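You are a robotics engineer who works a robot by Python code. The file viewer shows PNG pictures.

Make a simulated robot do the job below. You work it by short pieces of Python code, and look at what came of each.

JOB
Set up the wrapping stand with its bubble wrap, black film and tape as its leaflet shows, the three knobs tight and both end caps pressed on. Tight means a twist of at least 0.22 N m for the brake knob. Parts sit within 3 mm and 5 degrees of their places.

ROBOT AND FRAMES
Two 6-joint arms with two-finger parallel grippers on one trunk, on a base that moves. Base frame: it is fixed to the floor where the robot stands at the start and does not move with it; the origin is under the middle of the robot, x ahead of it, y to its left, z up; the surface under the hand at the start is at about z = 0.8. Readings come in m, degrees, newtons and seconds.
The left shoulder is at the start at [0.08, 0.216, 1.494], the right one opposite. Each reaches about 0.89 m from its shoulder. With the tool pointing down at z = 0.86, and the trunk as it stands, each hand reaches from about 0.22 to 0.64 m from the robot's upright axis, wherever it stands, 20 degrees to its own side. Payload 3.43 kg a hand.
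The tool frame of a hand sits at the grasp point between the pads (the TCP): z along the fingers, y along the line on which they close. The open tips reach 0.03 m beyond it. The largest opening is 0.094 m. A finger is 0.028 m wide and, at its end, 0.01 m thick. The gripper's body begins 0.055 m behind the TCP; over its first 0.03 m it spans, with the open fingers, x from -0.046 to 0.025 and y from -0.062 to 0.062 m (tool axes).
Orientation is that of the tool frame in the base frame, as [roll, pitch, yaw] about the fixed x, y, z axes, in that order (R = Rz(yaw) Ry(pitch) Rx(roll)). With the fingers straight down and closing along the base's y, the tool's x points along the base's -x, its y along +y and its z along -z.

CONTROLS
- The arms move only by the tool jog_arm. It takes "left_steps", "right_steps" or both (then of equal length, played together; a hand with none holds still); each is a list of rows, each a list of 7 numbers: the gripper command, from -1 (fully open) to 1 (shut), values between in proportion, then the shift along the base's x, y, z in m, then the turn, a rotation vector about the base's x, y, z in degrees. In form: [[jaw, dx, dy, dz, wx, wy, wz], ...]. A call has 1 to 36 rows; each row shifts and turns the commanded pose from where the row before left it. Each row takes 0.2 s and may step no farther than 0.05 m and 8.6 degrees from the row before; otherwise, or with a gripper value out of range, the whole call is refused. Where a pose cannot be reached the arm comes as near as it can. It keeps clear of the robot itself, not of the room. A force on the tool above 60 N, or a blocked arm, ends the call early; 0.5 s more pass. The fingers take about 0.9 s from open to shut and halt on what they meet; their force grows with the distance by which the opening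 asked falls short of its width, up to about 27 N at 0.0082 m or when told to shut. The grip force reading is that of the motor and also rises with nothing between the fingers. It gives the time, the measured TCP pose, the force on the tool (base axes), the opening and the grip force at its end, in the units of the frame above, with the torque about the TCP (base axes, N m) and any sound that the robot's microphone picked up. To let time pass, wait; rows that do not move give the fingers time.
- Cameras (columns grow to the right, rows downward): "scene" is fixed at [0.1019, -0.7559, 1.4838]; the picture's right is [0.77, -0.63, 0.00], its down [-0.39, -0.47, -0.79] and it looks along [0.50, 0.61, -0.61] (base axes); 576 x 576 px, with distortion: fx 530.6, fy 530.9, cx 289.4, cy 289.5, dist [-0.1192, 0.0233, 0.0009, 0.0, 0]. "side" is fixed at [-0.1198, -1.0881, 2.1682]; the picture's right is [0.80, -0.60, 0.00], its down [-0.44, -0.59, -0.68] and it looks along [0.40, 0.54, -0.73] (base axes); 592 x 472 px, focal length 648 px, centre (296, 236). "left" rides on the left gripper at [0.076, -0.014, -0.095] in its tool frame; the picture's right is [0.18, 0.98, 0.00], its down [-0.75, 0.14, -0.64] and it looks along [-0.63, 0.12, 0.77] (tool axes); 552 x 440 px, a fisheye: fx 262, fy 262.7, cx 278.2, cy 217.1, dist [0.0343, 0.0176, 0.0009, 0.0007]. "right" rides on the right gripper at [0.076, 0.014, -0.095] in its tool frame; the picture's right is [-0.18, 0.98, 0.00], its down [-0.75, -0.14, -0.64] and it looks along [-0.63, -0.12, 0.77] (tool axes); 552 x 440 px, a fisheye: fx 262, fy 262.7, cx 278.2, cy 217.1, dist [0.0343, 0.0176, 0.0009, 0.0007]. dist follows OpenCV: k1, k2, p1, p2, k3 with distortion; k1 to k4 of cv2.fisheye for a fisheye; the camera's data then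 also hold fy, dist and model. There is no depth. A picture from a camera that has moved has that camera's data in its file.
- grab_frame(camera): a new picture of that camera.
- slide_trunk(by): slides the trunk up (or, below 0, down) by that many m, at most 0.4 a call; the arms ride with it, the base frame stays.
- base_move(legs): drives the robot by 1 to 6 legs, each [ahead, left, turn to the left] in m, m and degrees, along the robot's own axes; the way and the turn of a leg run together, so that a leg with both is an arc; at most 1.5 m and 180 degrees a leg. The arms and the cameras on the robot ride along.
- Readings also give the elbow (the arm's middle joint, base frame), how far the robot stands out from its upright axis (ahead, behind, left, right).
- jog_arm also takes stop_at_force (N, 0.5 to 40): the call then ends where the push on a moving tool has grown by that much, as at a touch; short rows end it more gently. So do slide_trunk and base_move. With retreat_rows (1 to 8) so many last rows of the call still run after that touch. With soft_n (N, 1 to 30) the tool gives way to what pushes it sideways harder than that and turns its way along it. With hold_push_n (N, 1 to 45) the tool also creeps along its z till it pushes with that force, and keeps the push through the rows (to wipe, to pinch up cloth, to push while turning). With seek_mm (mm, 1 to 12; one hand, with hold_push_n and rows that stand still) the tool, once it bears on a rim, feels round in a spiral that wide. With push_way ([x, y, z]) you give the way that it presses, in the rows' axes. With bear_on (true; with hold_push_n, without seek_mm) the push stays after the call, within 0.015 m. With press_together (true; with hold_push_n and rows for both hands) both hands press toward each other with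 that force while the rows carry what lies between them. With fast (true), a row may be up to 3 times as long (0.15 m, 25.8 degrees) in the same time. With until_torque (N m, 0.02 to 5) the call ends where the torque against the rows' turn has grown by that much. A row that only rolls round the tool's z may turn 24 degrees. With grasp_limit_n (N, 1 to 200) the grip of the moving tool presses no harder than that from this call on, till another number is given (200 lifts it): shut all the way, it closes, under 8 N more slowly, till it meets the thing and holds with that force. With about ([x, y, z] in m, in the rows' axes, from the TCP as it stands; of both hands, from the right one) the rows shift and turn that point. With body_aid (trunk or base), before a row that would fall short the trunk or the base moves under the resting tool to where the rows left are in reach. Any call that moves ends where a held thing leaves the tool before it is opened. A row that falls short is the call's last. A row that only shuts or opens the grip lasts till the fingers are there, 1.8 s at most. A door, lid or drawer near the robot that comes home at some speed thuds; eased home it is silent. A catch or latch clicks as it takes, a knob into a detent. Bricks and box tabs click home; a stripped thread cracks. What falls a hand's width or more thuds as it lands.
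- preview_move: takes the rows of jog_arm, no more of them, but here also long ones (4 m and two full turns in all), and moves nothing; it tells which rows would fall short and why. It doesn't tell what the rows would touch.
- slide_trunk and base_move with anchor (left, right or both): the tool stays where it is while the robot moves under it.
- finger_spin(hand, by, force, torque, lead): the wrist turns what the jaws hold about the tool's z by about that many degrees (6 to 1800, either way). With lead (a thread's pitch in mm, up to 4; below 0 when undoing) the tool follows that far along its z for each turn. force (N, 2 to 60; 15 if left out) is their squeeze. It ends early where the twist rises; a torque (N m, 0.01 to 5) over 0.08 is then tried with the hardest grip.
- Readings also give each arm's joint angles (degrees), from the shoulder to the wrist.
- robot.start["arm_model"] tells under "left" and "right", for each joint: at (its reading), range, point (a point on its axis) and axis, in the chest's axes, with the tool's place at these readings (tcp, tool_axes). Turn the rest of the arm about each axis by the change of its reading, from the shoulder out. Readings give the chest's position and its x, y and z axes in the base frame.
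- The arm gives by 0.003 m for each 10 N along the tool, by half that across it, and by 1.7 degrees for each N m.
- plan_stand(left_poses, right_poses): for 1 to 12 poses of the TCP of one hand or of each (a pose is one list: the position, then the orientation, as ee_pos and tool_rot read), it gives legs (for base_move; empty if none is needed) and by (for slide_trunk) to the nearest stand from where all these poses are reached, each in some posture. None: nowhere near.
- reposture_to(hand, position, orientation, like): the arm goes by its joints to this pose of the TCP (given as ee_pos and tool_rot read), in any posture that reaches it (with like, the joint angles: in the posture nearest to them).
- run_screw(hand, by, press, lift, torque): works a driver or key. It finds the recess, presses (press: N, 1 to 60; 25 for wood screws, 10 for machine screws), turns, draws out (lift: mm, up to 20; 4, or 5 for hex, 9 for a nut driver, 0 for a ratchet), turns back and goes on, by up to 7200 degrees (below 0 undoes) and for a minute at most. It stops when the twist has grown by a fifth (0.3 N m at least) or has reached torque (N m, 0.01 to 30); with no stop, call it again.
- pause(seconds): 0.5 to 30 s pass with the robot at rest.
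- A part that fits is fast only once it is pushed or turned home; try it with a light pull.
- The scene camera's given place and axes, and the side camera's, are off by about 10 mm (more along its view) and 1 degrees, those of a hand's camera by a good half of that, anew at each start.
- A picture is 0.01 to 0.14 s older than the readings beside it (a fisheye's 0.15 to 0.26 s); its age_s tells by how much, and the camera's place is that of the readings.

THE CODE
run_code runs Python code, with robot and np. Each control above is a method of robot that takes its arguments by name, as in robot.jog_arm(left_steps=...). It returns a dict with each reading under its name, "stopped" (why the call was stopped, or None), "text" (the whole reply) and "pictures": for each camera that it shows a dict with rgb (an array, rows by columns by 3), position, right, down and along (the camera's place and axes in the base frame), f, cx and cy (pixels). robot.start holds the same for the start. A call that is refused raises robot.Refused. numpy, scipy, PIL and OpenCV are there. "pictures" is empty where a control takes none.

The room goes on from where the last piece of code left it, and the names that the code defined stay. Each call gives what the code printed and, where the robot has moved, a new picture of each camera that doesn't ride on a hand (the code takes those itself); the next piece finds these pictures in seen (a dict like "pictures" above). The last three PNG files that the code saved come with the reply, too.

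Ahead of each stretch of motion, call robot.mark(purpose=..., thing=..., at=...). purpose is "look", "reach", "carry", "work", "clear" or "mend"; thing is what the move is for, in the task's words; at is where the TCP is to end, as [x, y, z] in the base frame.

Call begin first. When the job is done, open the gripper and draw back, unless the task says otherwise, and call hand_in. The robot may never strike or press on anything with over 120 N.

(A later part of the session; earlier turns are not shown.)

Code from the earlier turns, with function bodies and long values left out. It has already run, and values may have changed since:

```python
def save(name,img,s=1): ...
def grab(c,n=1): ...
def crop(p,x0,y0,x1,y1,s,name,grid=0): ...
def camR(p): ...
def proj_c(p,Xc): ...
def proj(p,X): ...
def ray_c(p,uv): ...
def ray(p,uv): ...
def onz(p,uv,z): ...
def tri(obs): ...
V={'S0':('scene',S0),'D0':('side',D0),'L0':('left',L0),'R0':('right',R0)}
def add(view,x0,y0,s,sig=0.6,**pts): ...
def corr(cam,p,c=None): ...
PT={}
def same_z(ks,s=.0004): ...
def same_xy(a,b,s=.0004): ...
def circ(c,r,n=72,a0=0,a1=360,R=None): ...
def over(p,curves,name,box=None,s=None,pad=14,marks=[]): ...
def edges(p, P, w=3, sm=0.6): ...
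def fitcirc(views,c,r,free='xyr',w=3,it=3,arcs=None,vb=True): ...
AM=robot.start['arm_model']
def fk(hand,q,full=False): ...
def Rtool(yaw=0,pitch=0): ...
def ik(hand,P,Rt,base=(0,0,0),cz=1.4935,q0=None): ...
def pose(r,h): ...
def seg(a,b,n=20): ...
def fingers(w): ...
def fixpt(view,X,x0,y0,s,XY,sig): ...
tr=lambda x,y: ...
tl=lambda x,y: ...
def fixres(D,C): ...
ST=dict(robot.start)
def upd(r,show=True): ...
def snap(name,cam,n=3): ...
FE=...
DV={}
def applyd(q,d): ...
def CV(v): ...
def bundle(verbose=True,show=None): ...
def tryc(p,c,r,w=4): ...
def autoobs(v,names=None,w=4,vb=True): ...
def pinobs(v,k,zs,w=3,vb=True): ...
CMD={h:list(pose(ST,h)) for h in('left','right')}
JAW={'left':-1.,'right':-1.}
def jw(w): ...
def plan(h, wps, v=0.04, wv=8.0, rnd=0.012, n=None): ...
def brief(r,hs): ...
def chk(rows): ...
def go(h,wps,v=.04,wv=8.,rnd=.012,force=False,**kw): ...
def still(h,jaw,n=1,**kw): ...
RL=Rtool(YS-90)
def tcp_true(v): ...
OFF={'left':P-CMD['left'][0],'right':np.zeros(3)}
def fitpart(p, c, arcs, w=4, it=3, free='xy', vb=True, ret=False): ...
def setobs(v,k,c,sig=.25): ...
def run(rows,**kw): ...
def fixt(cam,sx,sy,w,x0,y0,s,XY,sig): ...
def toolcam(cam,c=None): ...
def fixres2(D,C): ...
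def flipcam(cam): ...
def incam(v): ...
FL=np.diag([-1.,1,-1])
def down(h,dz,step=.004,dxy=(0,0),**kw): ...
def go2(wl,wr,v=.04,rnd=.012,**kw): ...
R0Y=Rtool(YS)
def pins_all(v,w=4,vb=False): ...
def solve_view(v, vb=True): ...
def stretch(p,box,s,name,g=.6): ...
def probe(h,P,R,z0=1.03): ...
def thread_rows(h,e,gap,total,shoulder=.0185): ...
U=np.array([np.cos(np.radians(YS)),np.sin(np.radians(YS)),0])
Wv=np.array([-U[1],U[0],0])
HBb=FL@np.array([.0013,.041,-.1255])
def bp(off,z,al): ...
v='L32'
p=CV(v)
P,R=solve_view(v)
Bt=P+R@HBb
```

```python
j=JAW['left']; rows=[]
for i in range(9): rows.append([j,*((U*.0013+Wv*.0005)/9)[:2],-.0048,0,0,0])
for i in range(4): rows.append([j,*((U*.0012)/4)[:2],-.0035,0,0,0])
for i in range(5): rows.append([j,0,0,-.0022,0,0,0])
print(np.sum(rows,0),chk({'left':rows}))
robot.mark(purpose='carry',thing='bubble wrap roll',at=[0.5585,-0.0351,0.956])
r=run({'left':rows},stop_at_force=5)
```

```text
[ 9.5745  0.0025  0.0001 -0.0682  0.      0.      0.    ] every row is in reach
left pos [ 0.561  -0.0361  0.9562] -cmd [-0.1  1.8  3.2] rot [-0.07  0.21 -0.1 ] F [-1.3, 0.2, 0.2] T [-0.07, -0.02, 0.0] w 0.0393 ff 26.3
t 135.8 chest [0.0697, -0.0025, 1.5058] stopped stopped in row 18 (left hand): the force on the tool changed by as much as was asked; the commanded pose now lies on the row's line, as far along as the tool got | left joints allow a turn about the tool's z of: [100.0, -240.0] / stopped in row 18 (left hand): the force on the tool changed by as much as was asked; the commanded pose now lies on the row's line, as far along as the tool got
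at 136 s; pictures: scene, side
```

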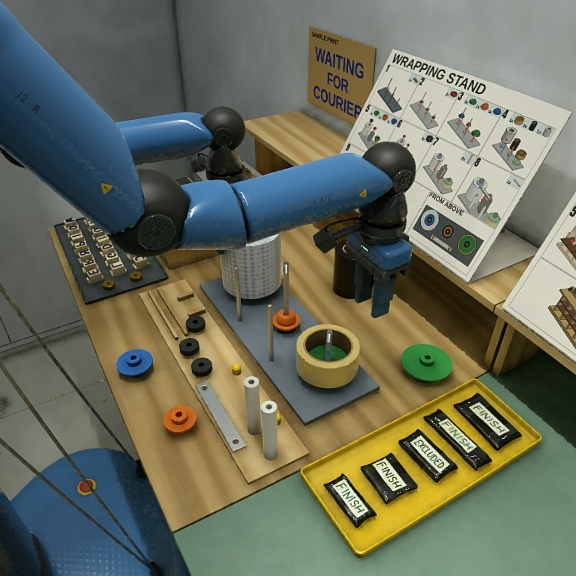

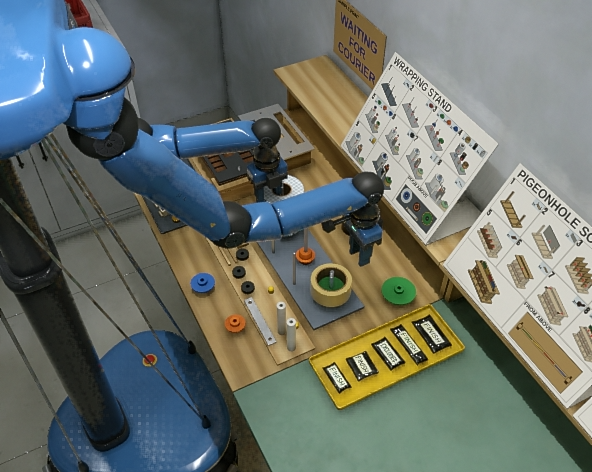

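```python
v='L33'; snap(v,'left'); DV[v]=DV['L32'].copy()
autoobs(v,['kA','kB','kC','blueUp','orUp','barL'],w=6); P,R=solve_view(v)
autoobs(v,['kA','kB','kC','blueUp','orUp','barL'],w=3); P,R=solve_view(v)
p=CV(v)
Bt=P+R@HBb; print('roll bottom',Bt,np.round((Bt-PT['sBt'])[:2]*1e3,1))
over(p,[circ(PT[k],FE[k][0]) for k in ['kA','kB','kC','blueUp','orUp','barL']]+[np.array([PT['plNL'],PT['plFL'],PT['sBt'],PT['pLt']]),circ(PT['sBt'],.004)],'a.png',box=(0,0,552,440),s=2)
```

```text
L33 cam in tool [ 75.8 -16.6 -95.3] rot [ 0.07 -0.05 -0.03]
L33 kA[ 0.2 -0.8] kB[ 0.2 -0.9] kC[-0.1 -1. ] blueUp[ 0.3 -0.7]
L33 n 4 0 rms 0.23 sd [0.46 0.48 0.58] tcp [ 0.5602 -0.0358  0.9554] off [-0.9  2.1  2.4] rot [-0.08  0.29 -0.06]
L33 kA[0.1 0. ] kB[ 0.  -0.1] kC[-0.2 -0.1] blueUp[0.  0.1]
L33 n 4 0 rms 0.23 sd [0.46 0.48 0.58] tcp [ 0.5602 -0.0358  0.9554] off [-0.9  2.1  2.4] rot [-0.08  0.29 -0.06]
roll bottom [ 0.5999 -0.0435  0.8297] [ 1.  -0.7]
a.png box (0, 0, 552, 440) s 2
at 136 s; pictures: a.png
```

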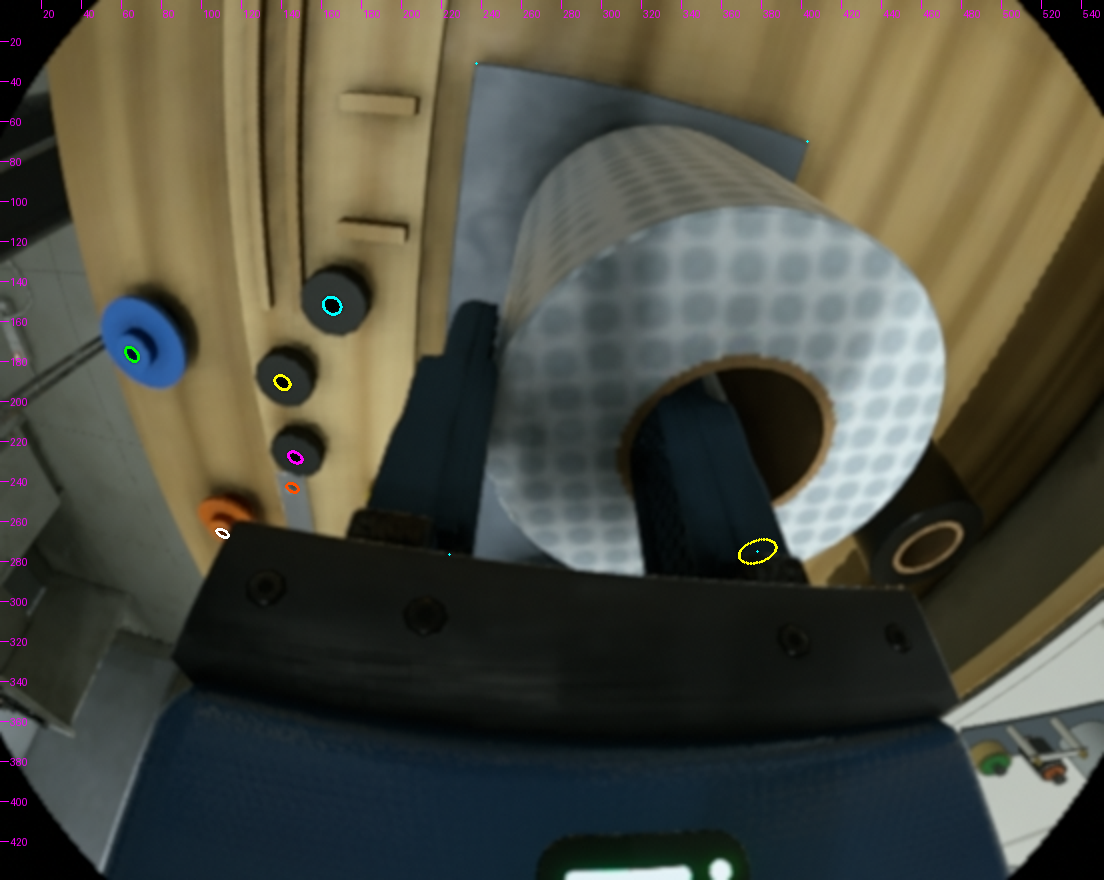

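```python
robot.mark(purpose='clear',thing='bubble wrap roll',at=[0.558,-0.0355,1.03])
j=jw(.0435); d=-U*.0026
rows=[[j,d[0]*.3,d[1]*.3,0,0,0,0],[j,d[0]*.7,d[1]*.7,0,0,0,0],[j,0,0,0,0,0,0],[j,0,0,0,0,0,0],[j,0,0,.002,0,0,0],[j,0,0,.004,0,0,0]]
r=run({'left':rows})
v='L34'; snap(v,'left'); save('a.png',V[v][1]['rgb'],2)
```

```text
left pos [ 0.5562 -0.0343  0.9625] -cmd [-2.4  3.2  3.5] rot [-0.07  0.21 -0.1 ] F [-0.7, -0.7, 0.2] T [0.02, 0.01, 0.02] w 0.0435 ff 0.0
t 137.5 chest [0.0695, -0.0025, 1.5058] stopped None | left joints allow a turn about the tool's z of: [100.0, -240.0]
L34 cam in tool [ 76.1 -14.2 -95.1] rot [ 0.05 -0.08 -0.08]
at 137 s; pictures: scene, side, a.png
```

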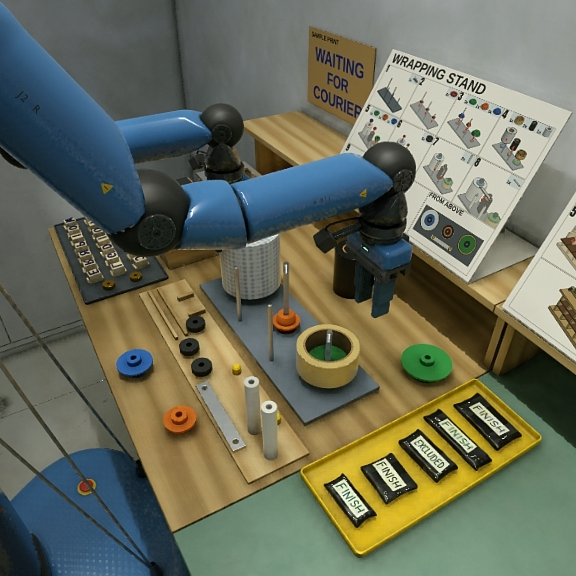

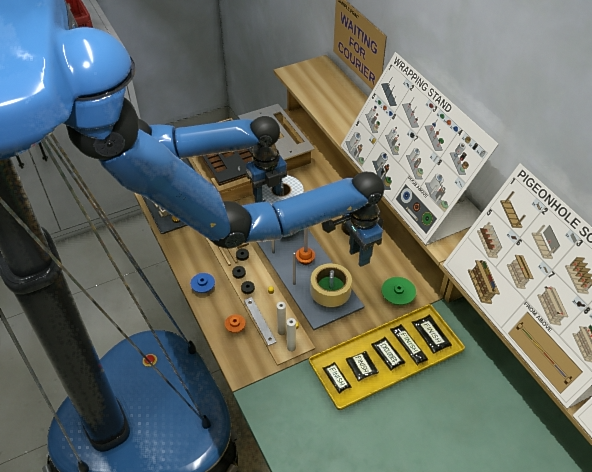

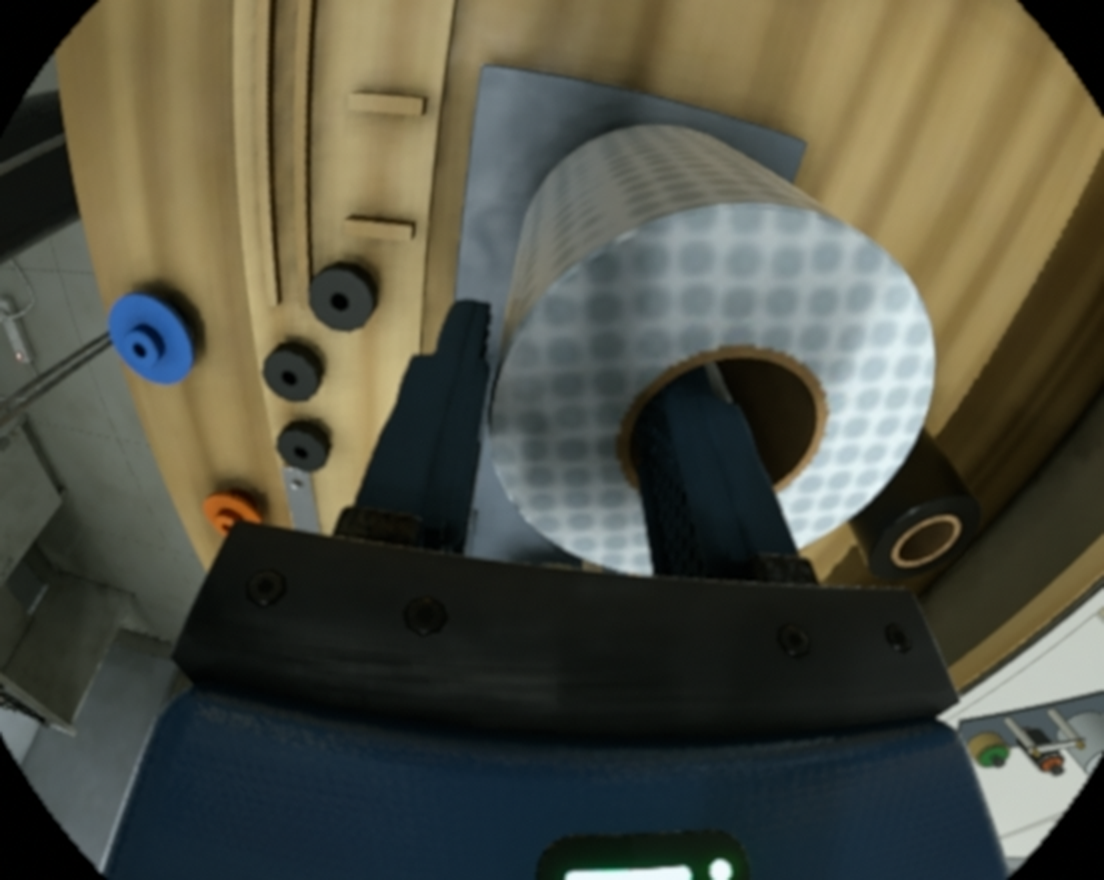

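```python
print(ST.get('right_joint_angles', [k for k in ST]))
base=(.0697,-.0025,-6.2)
qk=[k for k in ST if 'joint' in k]; print(qk,[ST[k] for k in qk])
print(AM['right']['range'])
```

```text
['stopped', 'text', 'time_s', 'left_ee_pos', 'left_tool_rot', 'left_ft_force', 'left_ft_torque', 'left_grip_width', 'left_finger_force', 'left_joint angles', 'left_elbow', 'right_ee_pos', 'right_tool_rot', 'right_ft_force', 'right_ft_torque', 'right_grip_width', 'right_finger_force', 'right_joint angles', 'right_elbow', 'trunk travel left (down, up)', 'robot x, y, heading', 'stands out', 'chest position', 'chest axes', 'pictures', 'arm_model', "left joints allow a turn about the tool's z of", 'stopped in row 9 (left hand)', 'stopped in row 4 (left hand)', 'left_mean force', 'right_mean force', 'stopped in row 3 (left hand)', 'stopped in row 2 (left hand)', 'heard', "right joints allow a turn about the tool's z of", 'stopped in row 11 (right hand)', 'stopped in row 12 (right hand)', 'stopped in row 10 (left hand)', 'stopped in row 13 (right hand)', 'stopped in row 6 (right hand)', 'stopped in row 9 (right hand)', 'stopped in row 18 (left hand)']
['left_joint angles', 'right_joint angles', "left joints allow a turn about the tool's z of", "right joints allow a turn about the tool's z of"] [[-25.8, 16.1, 0.0, 80.4, 0.2, -96.6, -66.9], [8.1, 25.1, 0.0, 69.5, 0.1, -94.6, -5.5], [100.0, -240.0], [170.0, -160.0]]
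[[-107.0, 107.0], [-66.0, 124.0], [0.0, 0.0], [2.0, 147.0], [-164.0, 164.0], [-115.0, 115.0], [-172.0, 172.0]]
at 137 s; pictures: none, as the robot has not moved
```

```python
qr=ST['right_joint angles']; ql=ST['left_joint angles']
print(ik('right',ST['right_ee_pos'],R0Y,base,1.5058,qr))
fp=PT['film']
for pit in (25,30,35):
  for cz in (1.5058,1.47,1.45,1.43,1.41):
    Rf=Rtool(-8.7,pit)
    out=[ik('right',P,Rf,base,cz,qr) for P in ([fp[0],fp[1],.883],[.578,-.182,1.05],[.578,-.182,.914])]
    print(pit,cz,[(o[0][3],o[0][5],o[1]) for o in out])
g=PT['grUp']; print(g)
for pit in (0,10,20):
  for cz in (1.47,1.45,1.43,1.41,1.39):
    Rf=Rtool(-8.7,pit)
    out=[ik('right',P,Rf,base,cz,qr) for P in ([g[0]-.03*np.sin(np.radians(pit)),g[1],.851],[.5574,-.3187,.97])]
    print('gr',pit,cz,[(o[0][3],o[0][5],o[1]) for o in out])
```

```text
(array([  8.,  25.,   0.,  70.,   0., -95.,  -5.]), 0.0, array([ 0.31, -0.27,  1.19]))
25 1.5058 [(np.float64(12.0), np.float64(-31.0), 25.9), (np.float64(108.0), np.float64(-89.0), 0.0), (np.float64(86.0), np.float64(-65.0), 0.0)]
25 1.47 [(np.float64(12.0), np.float64(-36.0), 6.8), (np.float64(113.0), np.float64(-95.0), 0.0), (np.float64(93.0), np.float64(-71.0), 0.0)]
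25 1.45 [(np.float64(24.0), np.float64(-45.0), 0.0), (np.float64(115.0), np.float64(-99.0), 0.0), (np.float64(96.0), np.float64(-75.0), 0.0)]
25 1.43 [(np.float64(36.0), np.float64(-53.0), 0.0), (np.float64(117.0), np.float64(-102.0), 0.0), (np.float64(100.0), np.float64(-78.0), 0.0)]
25 1.41 [(np.float64(44.0), np.float64(-58.0), 0.0), (np.float64(119.0), np.float64(-106.0), 0.0), (np.float64(103.0), np.float64(-82.0), 0.0)]
30 1.5058 [(np.float64(12.0), np.float64(-26.0), 20.7), (np.float64(110.0), np.float64(-83.0), 0.0), (np.float64(87.0), np.float64(-59.0), 0.0)]
30 1.47 [(np.float64(12.0), np.float64(-32.0), 0.5), (np.float64(115.0), np.float64(-89.0), 0.0), (np.float64(94.0), np.float64(-65.0), 0.0)]
30 1.45 [(np.float64(33.0), np.float64(-44.0), 0.0), (np.float64(117.0), np.float64(-93.0), 0.0), (np.float64(97.0), np.float64(-69.0), 0.0)]
30 1.43 [(np.float64(42.0), np.float64(-50.0), 0.0), (np.float64(119.0), np.float64(-97.0), 0.0), (np.float64(101.0), np.float64(-72.0), 0.0)]
30 1.41 [(np.float64(49.0), np.float64(-55.0), 0.0), (np.float64(121.0), np.float64(-100.0), 0.0), (np.float64(104.0), np.float64(-76.0), 0.0)]
35 1.5058 [(np.float64(12.0), np.float64(-22.0), 16.7), (np.float64(111.0), np.float64(-77.0), 0.0), (np.float64(87.0), np.float64(-53.0), 0.0)]
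35 1.47 [(np.float64(26.0), np.float64(-34.0), 0.0), (np.float64(116.0), np.float64(-83.0), 0.0), (np.float64(94.0), np.float64(-59.0), 0.0)]
35 1.45 [(np.float64(38.0), np.float64(-41.0), 0.0), (np.float64(118.0), np.float64(-87.0), 0.0), (np.float64(98.0), np.float64(-63.0), 0.0)]
35 1.43 [(np.float64(46.0), np.float64(-46.0), 0.0), (np.float64(121.0), np.float64(-91.0), 0.0), (np.float64(102.0), np.float64(-66.0), 0.0)]
35 1.41 [(np.float64(52.0), np.float64(-51.0), 0.0), (np.float64(123.0), np.float64(-94.0), 0.0), (np.float64(105.0), np.float64(-70.0), 0.0)]
[ 0.7069 -0.4157  0.83  ]
gr 0 1.47 [(np.float64(12.0), np.float64(-52.0), 40.3), (np.float64(91.0), np.float64(-105.0), 0.0)]
gr 0 1.45 [(np.float64(12.0), np.float64(-56.0), 31.7), (np.float64(94.0), np.float64(-108.0), 0.0)]
gr 0 1.43 [(np.float64(12.0), np.float64(-59.0), 23.6), (np.float64(96.0), np.float64(-112.0), 0.0)]
gr 0 1.41 [(np.float64(12.0), np.float64(-62.0), 16.1), (np.float64(99.0), np.float64(-115.0), 0.6)]
gr 0 1.39 [(np.float64(12.0), np.float64(-66.0), 9.1), (np.float64(102.0), np.float64(-115.0), 11.2)]
gr 10 1.47 [(np.float64(12.0), np.float64(-46.0), 18.6), (np.float64(98.0), np.float64(-96.0), 0.0)]
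gr 10 1.45 [(np.float64(12.0), np.float64(-50.0), 9.4), (np.float64(101.0), np.float64(-100.0), 0.0)]
gr 10 1.43 [(np.float64(12.0), np.float64(-53.0), 0.7), (np.float64(103.0), np.float64(-103.0), 0.0)]
gr 10 1.41 [(np.float64(32.0), np.float64(-65.0), 0.0), (np.float64(106.0), np.float64(-107.0), 0.0)]
gr 10 1.39 [(np.float64(40.0), np.float64(-71.0), 0.0), (np.float64(108.0), np.float64(-110.0), 0.0)]
gr 20 1.47 [(np.float64(20.0), np.float64(-42.0), 0.0), (np.float64(103.0), np.float64(-86.0), 0.0)]
gr 20 1.45 [(np.float64(35.0), np.float64(-52.0), 0.0), (np.float64(106.0), np.float64(-90.0), 0.0)]
gr 20 1.43 [(np.float64(44.0), np.float64(-58.0), 0.0), (np.float64(109.0), np.float64(-93.0), 0.0)]
gr 20 1.41 [(np.float64(50.0), np.float64(-63.0), 0.0), (np.float64(111.0), np.float64(-97.0), 0.0)]
gr 20 1.39 [(np.float64(56.0), np.float64(-67.0), 0.0), (np.float64(114.0), np.float64(-100.0), 0.0)]
at 137 s; pictures: none, as the robot has not moved
```

```python
RF=Rtool(-5,30); zt=RF[:,2]
GF=np.array([fp[0],fp[1],.885]); HF=GF-.07*zt
L0=CMD['left'][0].copy()
wl=[(L0+[0,0,.07],RL,None),(np.array([.38,.08,1.01]),RL,jw(.045))]
wr=[(HF+[0,0,.09]-OFF['right'],RF,-1)]
print(HF,OFF['right'])
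robot.mark(purpose='reach',thing='black film roll',at=list(HF))
r=go2(wl,wr,v=.03)
```

```text
[ 0.7345 -0.1566  0.9456] [-0.0018  0.0007  0.0015]
left pos [0.3792 0.0839 1.0134] -cmd [-0.8  3.9  3.4] rot [ 0.03  0.2  -0.1 ] F [0.4, 0.3, 0.0] T [0.02, 0.02, -0.01] w 0.0446 ff 0.0
right pos [ 0.736  -0.1549  1.0366] -cmd [-0.4  2.5  2.5] rot [-0.08  0.11  0.05] F [1.0, -0.4, 0.3] T [-0.01, -0.01, 0.02] w 0.0921 ff 0.0
t 140.5 chest [0.07, -0.0027, 1.5058] stopped None | left joints allow a turn about the tool's z of: [100.0, -240.0] / right joints allow a turn about the tool's z of: [150.0, -180.0]
at 141 s; pictures: scene, side
```

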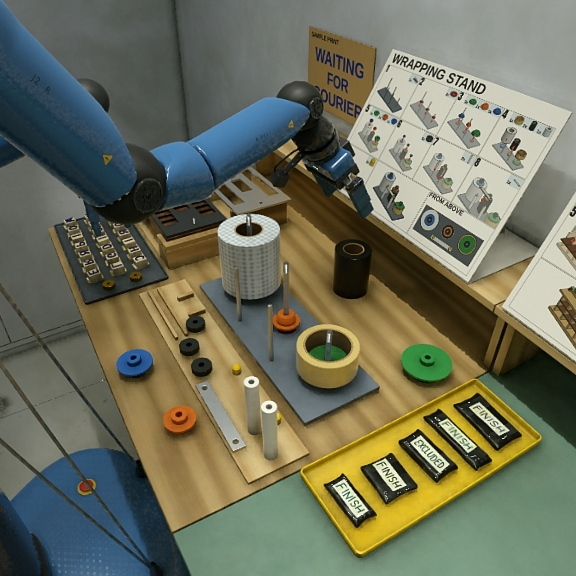

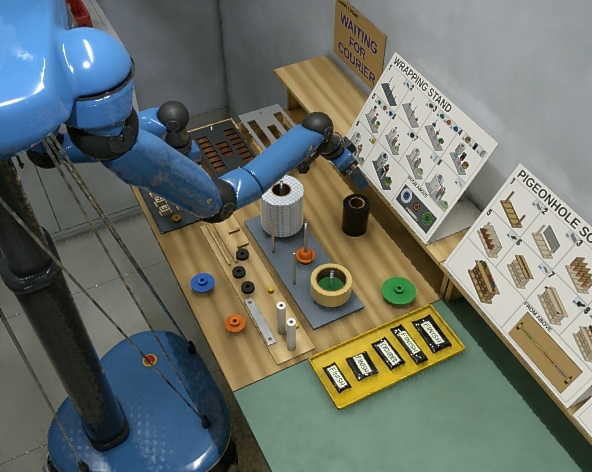

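```python
v='R23'; p=snap(v,'right'); snap('L35','left')
print(FE['film'])
over(p,[circ(PT['film'],.03725),circ(PT['film'],.019),seg([.825,-.01,.972],[.757,-.41,.972]),circ(PT['grUp'],.0055)],'a.png',box=(0,0,552,440),s=2)
save('b.png',V['L35'][1]['rgb'],1.5)
s=snap('S7','scene'); crop(s,200,190,400,400,5,'c.png',20)
```

```text
R23 cam in tool [ 77.7  14.  -95.4] rot [0.04 0.18 0.05]
L35 cam in tool [ 76.3 -15.5 -96. ] rot [-0.02 -0.04 -0.13]
[0.019]
a.png box (0, 0, 552, 440) s 2
at 141 s; pictures: a.png, b.png, c.png
```

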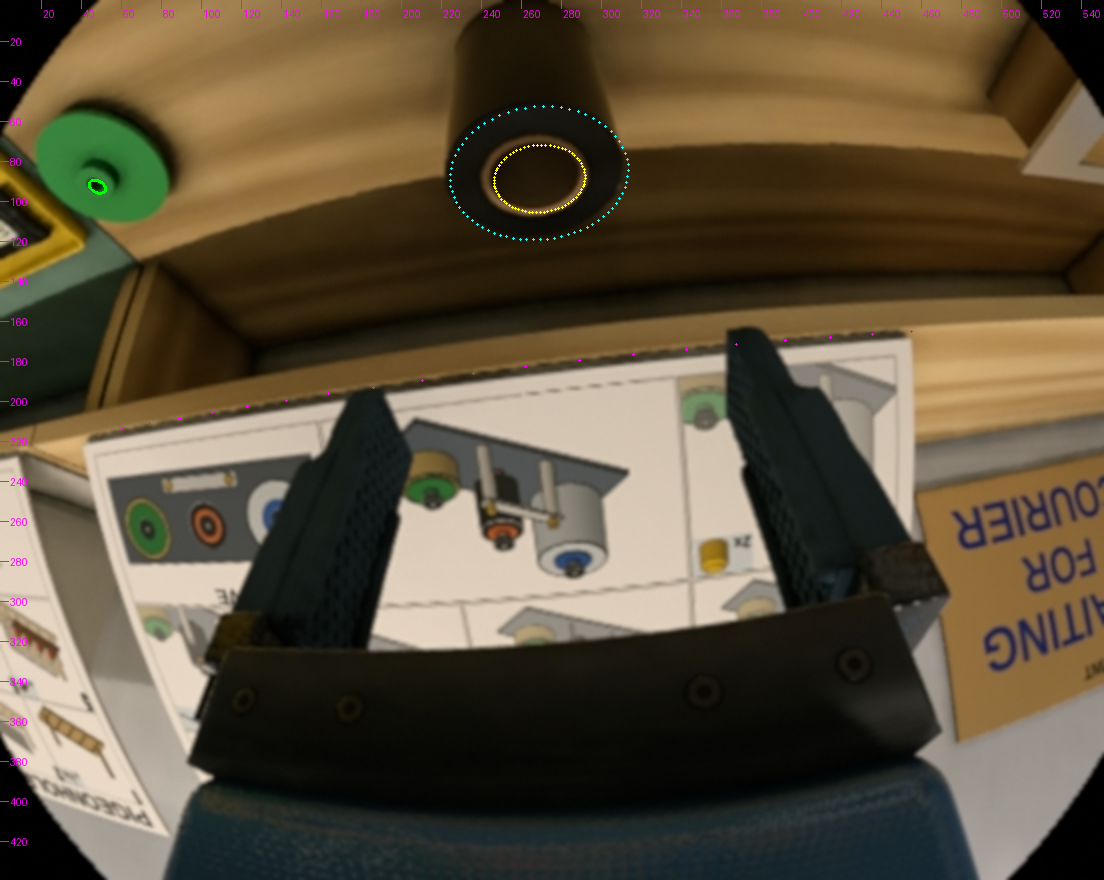

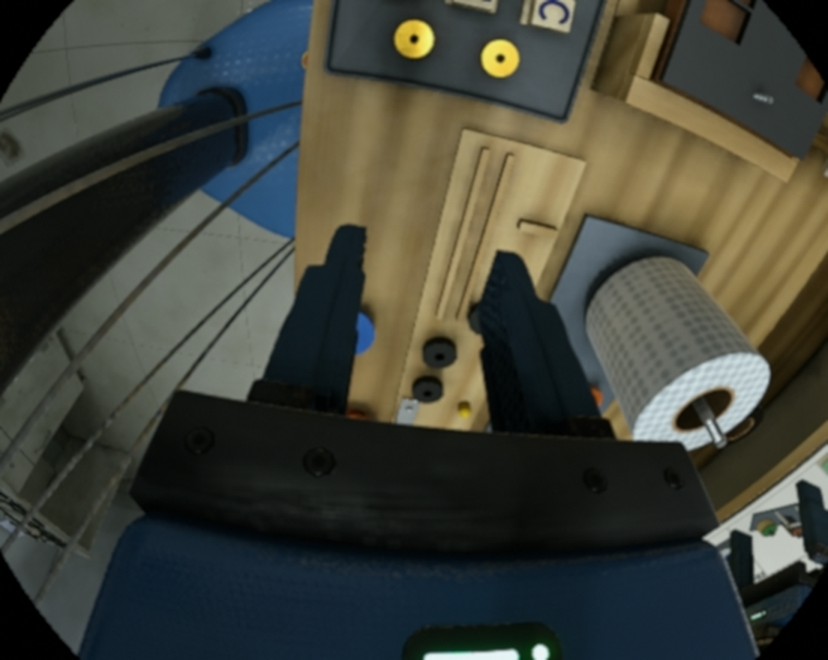

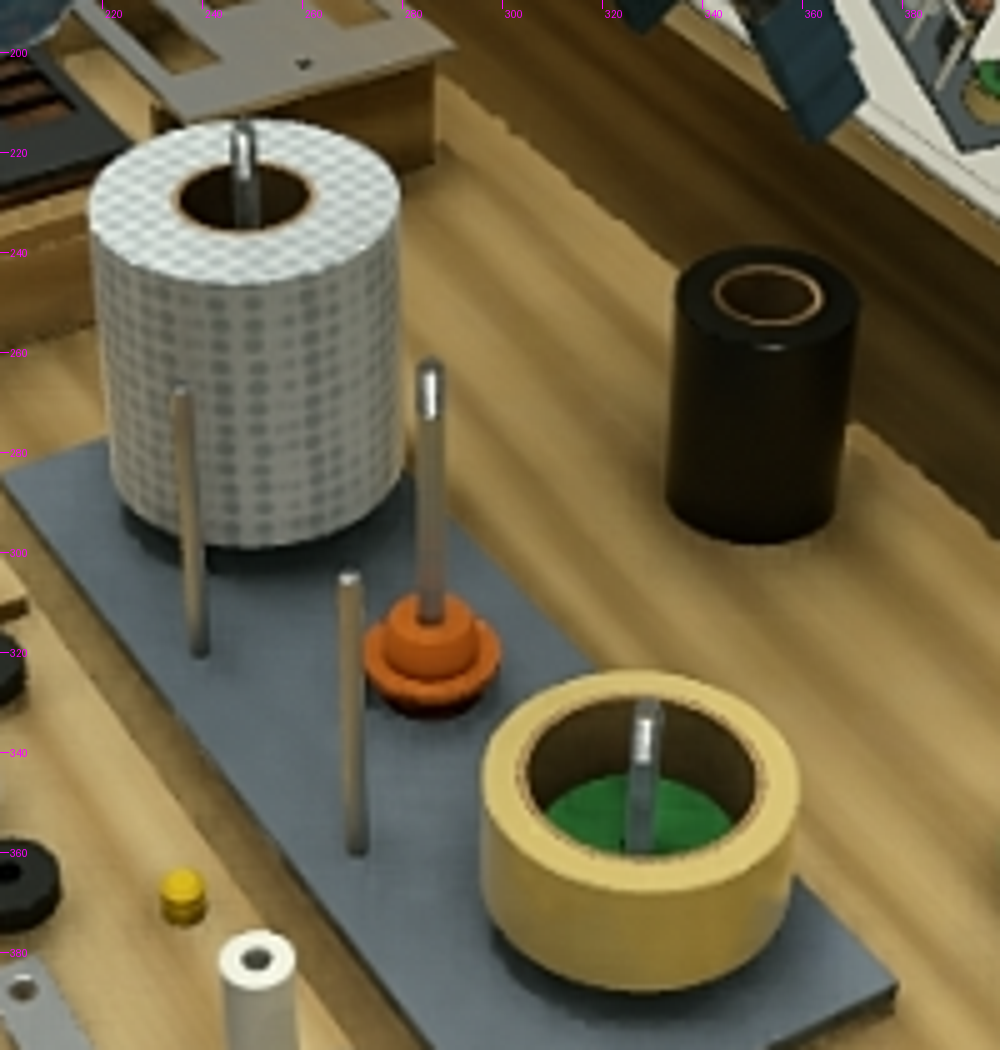

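```python
z0=ST['chest position'][2]
r=robot.slide_trunk(by=-.09); upd(r,False); dz=r['chest position'][2]-z0
for h in CMD: CMD[h][0]=CMD[h][0]+[0,0,dz]
brief(r,['left','right'])
v='R24'; p=snap(v,'right')
over(p,[circ(PT['film'],.03725),circ(PT['film'],.019),seg([.825,-.01,.972],[.757,-.41,.972]),seg([.825,-.01,.955],[.757,-.41,.955]),circ(PT['grUp'],.0055)],'a.png',box=(0,0,552,440),s=2)
```

```text
left pos [0.3779 0.0832 0.9246] -cmd [-2.1  3.2  3.5] rot [ 0.03  0.2  -0.1 ] F [0.2, -1.0, -0.7] T [0.01, -0.01, 0.05] w 0.0446 ff 0.0
right pos [ 0.735  -0.1545  0.9485] -cmd [-1.4  2.9  3.3] rot [-0.08  0.11  0.05] F [-0.4, 0.5, 0.2] T [-0.01, 0.0, 0.01] w 0.0921 ff 0.0
t 142.2 chest [0.0686, -0.0007, 1.4169] stopped None | 
R24 cam in tool [ 78.1  14.4 -94.8] rot [-0.08  0.15 -0.  ]
a.png box (0, 0, 552, 440) s 2
at 142 s; pictures: scene, side, a.png
```

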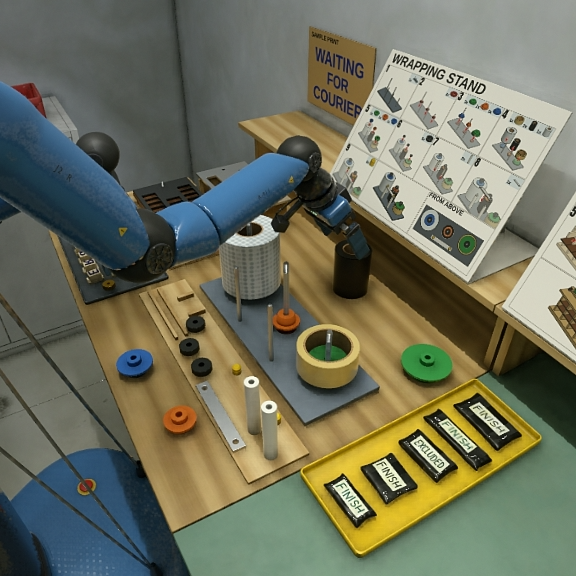

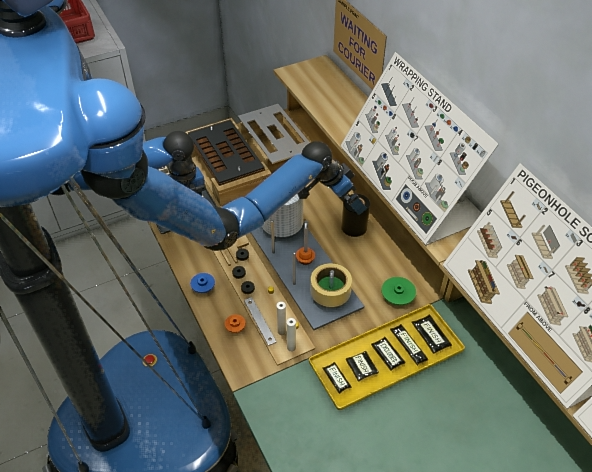

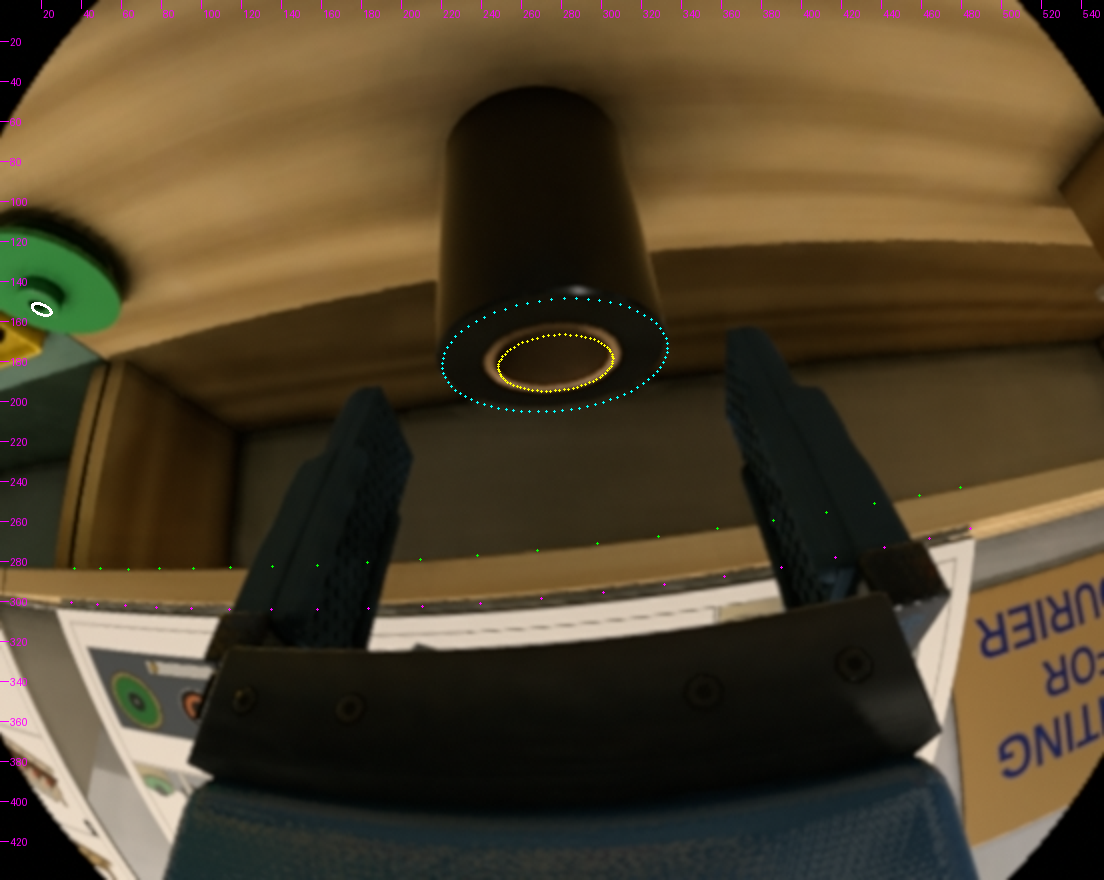

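```python
c,r_=fitcirc([CV('R23'),CV('R24')],PT['film'],.019,free='xyzr',w=2)
c2,r2=fitcirc([CV('R23'),CV('R24')],PT['film'],.0215,free='xyzr',w=2)
print(PT['film'])
over(CV('R23'),[seg([.825,-.01,.972],[.757,-.41,.972]),seg([.825,-.01,.955],[.757,-.41,.955])],'b.png',box=(100,120,450,240),s=3)
over(CV('R24'),[circ(c,r_),circ(c2,r2),circ(c,.03725),circ(c-[0,0,.1],.03725)],'a.png',box=(200,30,350,220),s=5)
print(tcp_true('R24'))
```

```text
c [ 0.77   -0.1605  0.899 ] d 41.6 med 0.44 n 134
c [ 0.7702 -0.1607  0.8989] d 41.7 med 0.42 n 134
[ 0.7694 -0.1597  0.9   ]
b.png box (100, 120, 450, 240) s 3
a.png box (200, 30, 350, 220) s 5
(array([ 0.7327, -0.1552,  0.948 ]), array([[-0.8652,  0.0856,  0.4943],
       [ 0.0741,  0.9963, -0.0428],
       [-0.4962, -0.0003, -0.8682]]))
at 142 s; pictures: b.png, a.png
```

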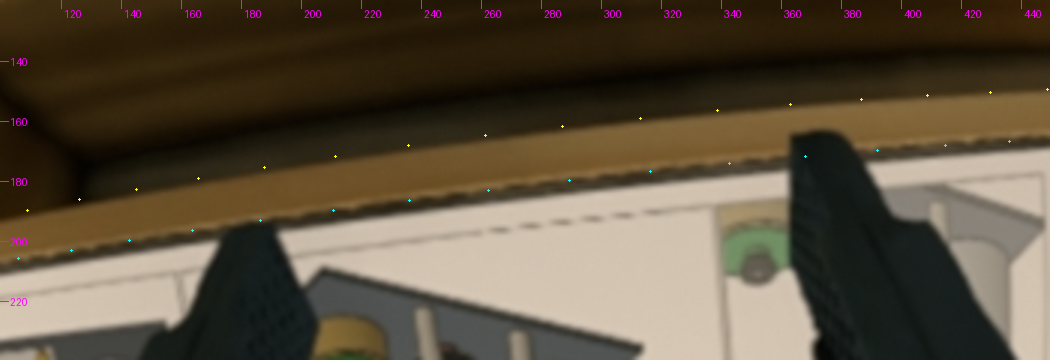

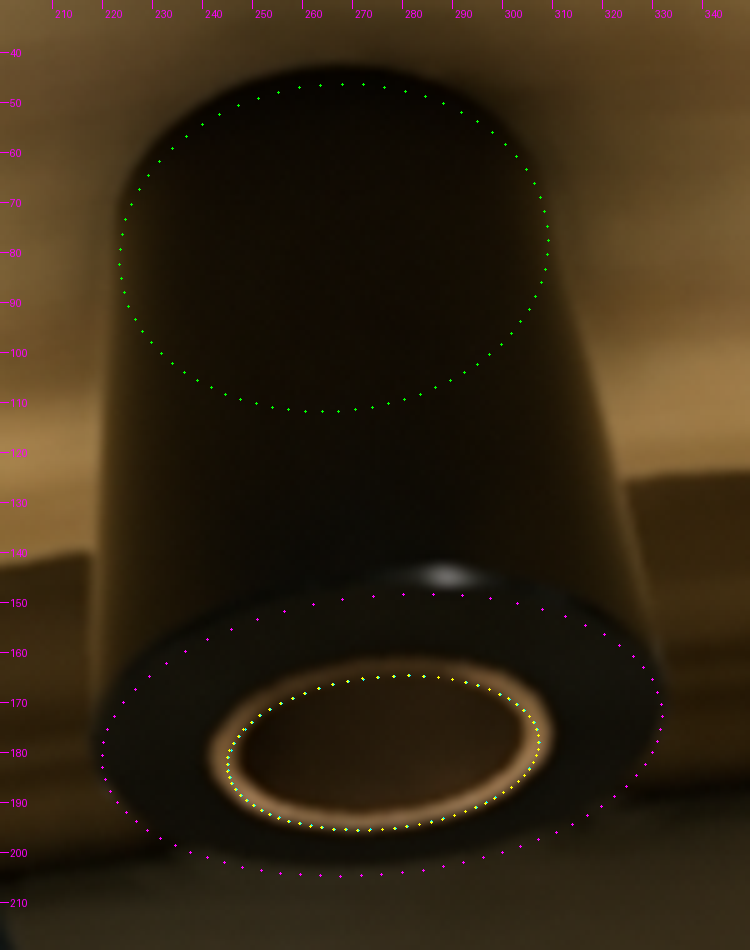

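```python
OFF['right']=np.array([-.001,.002,.003])
robot.mark(purpose='reach',thing='black film roll',at=list(GF))
r=go('right',[(GF-OFF['right'],RF,None)],v=.02)
if not r['stopped']:
    r=run({'right':[[1,0,0,0,0,0,0]]},grasp_limit_n=26)
v='R25'; p=snap(v,'right'); save('a.png',p['rgb'],2)
```

```text
right pos [ 0.7685 -0.1574  0.8826] -cmd [-1.9  4.3  0.6] rot [-0.08  0.11  0.05] F [-0.5, 1.2, -0.3] T [0.02, -0.01, 0.01] w 0.0921 ff 0.1
t 143.9 chest [0.0686, -0.0008, 1.4168] stopped None | right joints allow a turn about the tool's z of: [150.0, -180.0]
right pos [ 0.7683 -0.1576  0.8823] -cmd [-2.1  4.1  0.3] rot [ 0.17 -0.02 -0.1 ] F [0.4, -0.4, 0.1] T [-0.01, 0.06, -0.02] w 0.0777 ff 26.9
t 145.2 chest [0.069, -0.0008, 1.4168] stopped None | right joints allow a turn about the tool's z of: [150.0, -180.0]
R25 cam in tool [ 76.   13.7 -93.7] rot [-0.22  0.   -0.12]
at 145 s; pictures: scene, side, a.png
```

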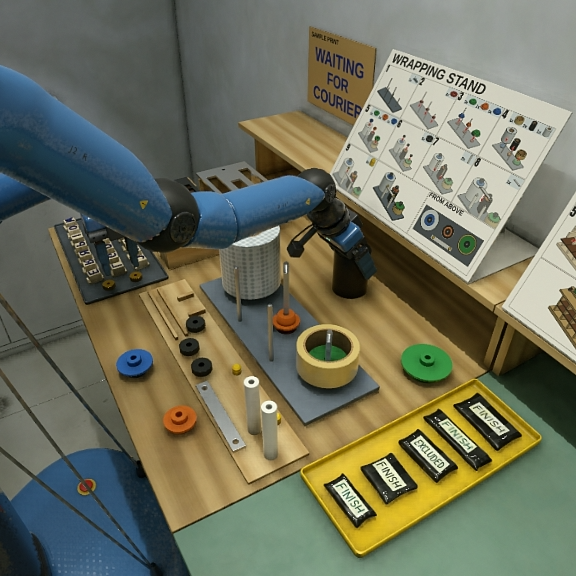

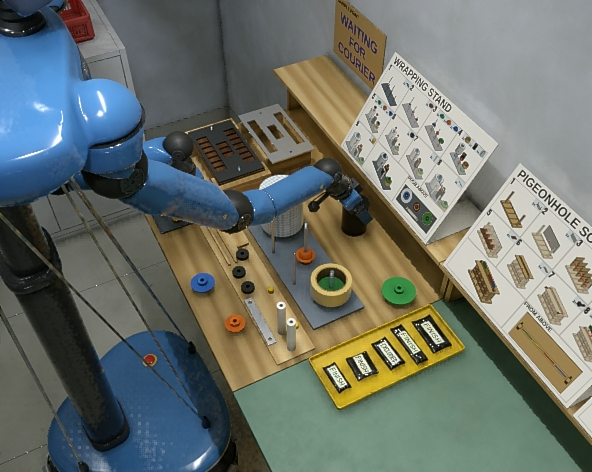

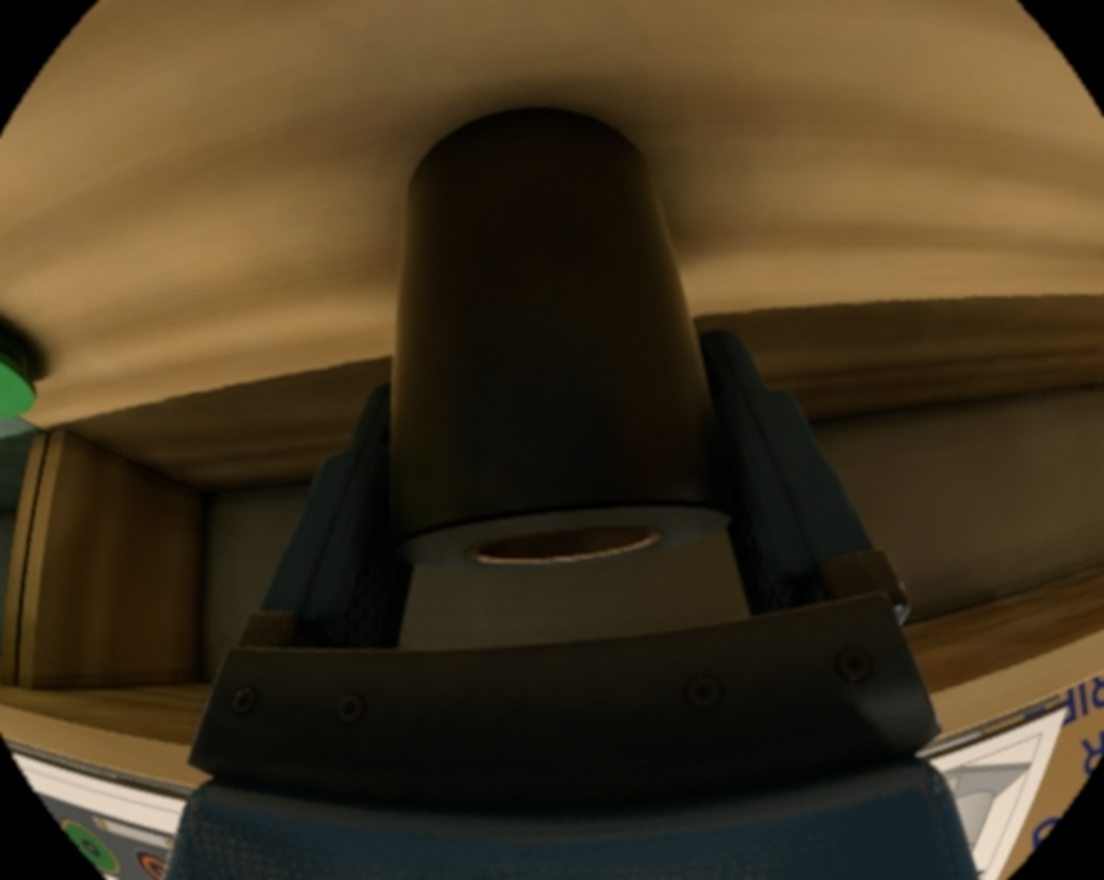

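```python
p=CV('R25'); P,R=tcp_true('R25'); print(P)
cb=fitpart(p,[P[0],P[1],.800],[(.0393,0,-70,70)],w=5,free='xy')
ct=fitpart(p,[P[0],P[1],.900],[(.0215,0,100,260),(.0393,-.002,-60,60)],w=3,free='xy')
over(p,[circ(cb,.0393),circ(ct,.0215),circ(ct-[0,0,.002],.0393),circ(ct,.019)],'a.png',box=(180,40,380,300),s=4)
HBf=R.T@(cb-P); print(HBf, cb-P)
```

```text
[ 0.7685 -0.1588  0.8822]
c [ 0.7706 -0.1583  0.8   ] med 0.38 n 33
c [ 0.7585 -0.1557  0.9   ] med 0.40 n 38
a.png box (180, 40, 380, 300) s 4
[0.0394 0.0002 0.0722] [ 0.0021  0.0005 -0.0822]
at 145 s; pictures: a.png
```

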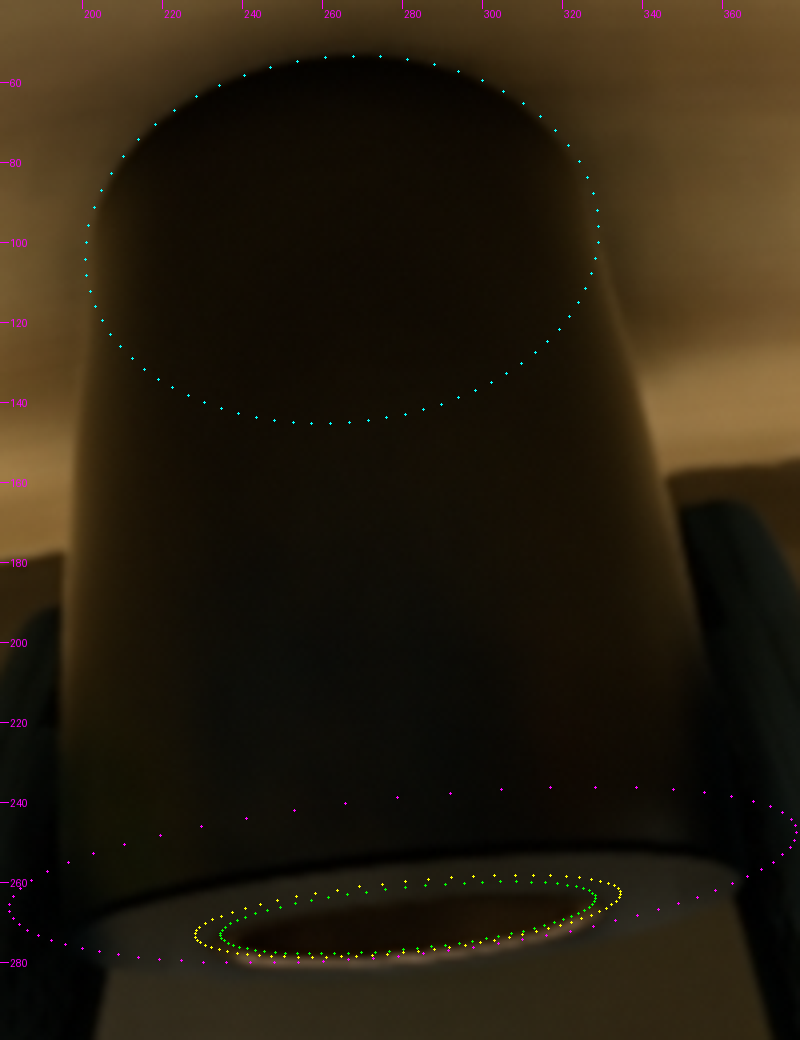

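```python
HBf=R.T@np.array([.0013,0,-.0822]); OFF['right']=np.array([-.001,.003,.001])
RF2=Rtool(-8.7,30)
TF=np.r_[PT['sFt'][:2],.972]-RF2@HBf
robot.mark(purpose='carry',thing='black film roll',at=list(TF-[0,0,.1415]))
r=go('right',[(CMD['right'][0]+[-.005,0,.015],RF,None),(np.array([.675,-.178,1.058]),RF2,None),(TF-OFF['right'],RF2,None)],v=.035)
v='R26'; p=snap(v,'right')
over(p,[circ(PT['sFt'],.005),circ(np.r_[PT['sFt'][:2],.8468],.015),circ(np.r_[PT['sFt'][:2],.8305],.026),np.array([PT['plFL'],PT['plFR'],PT['sBt'],PT['sTt'],PT['pLt'],PT['pRt']]),circ(PT['grUp'],.0055)],'a.png',box=(0,0,552,440),s=2)
```

```text
right pos [ 0.5768 -0.1815  1.0565] -cmd [-1.   3.   3.3] rot [-0.02 -0.1   0.  ] F [0.5, 0.7, -2.9] T [0.01, 0.01, 0.02] w 0.0777 ff 26.9
t 147.8 chest [0.0689, -0.0009, 1.4169] stopped None | right joints allow a turn about the tool's z of: [150.0, -180.0]
R26 cam in tool [ 78.2  13.9 -92.7] rot [-0.08  0.1  -0.04]
a.png box (0, 0, 552, 440) s 2
at 148 s; pictures: scene, side, a.png
```

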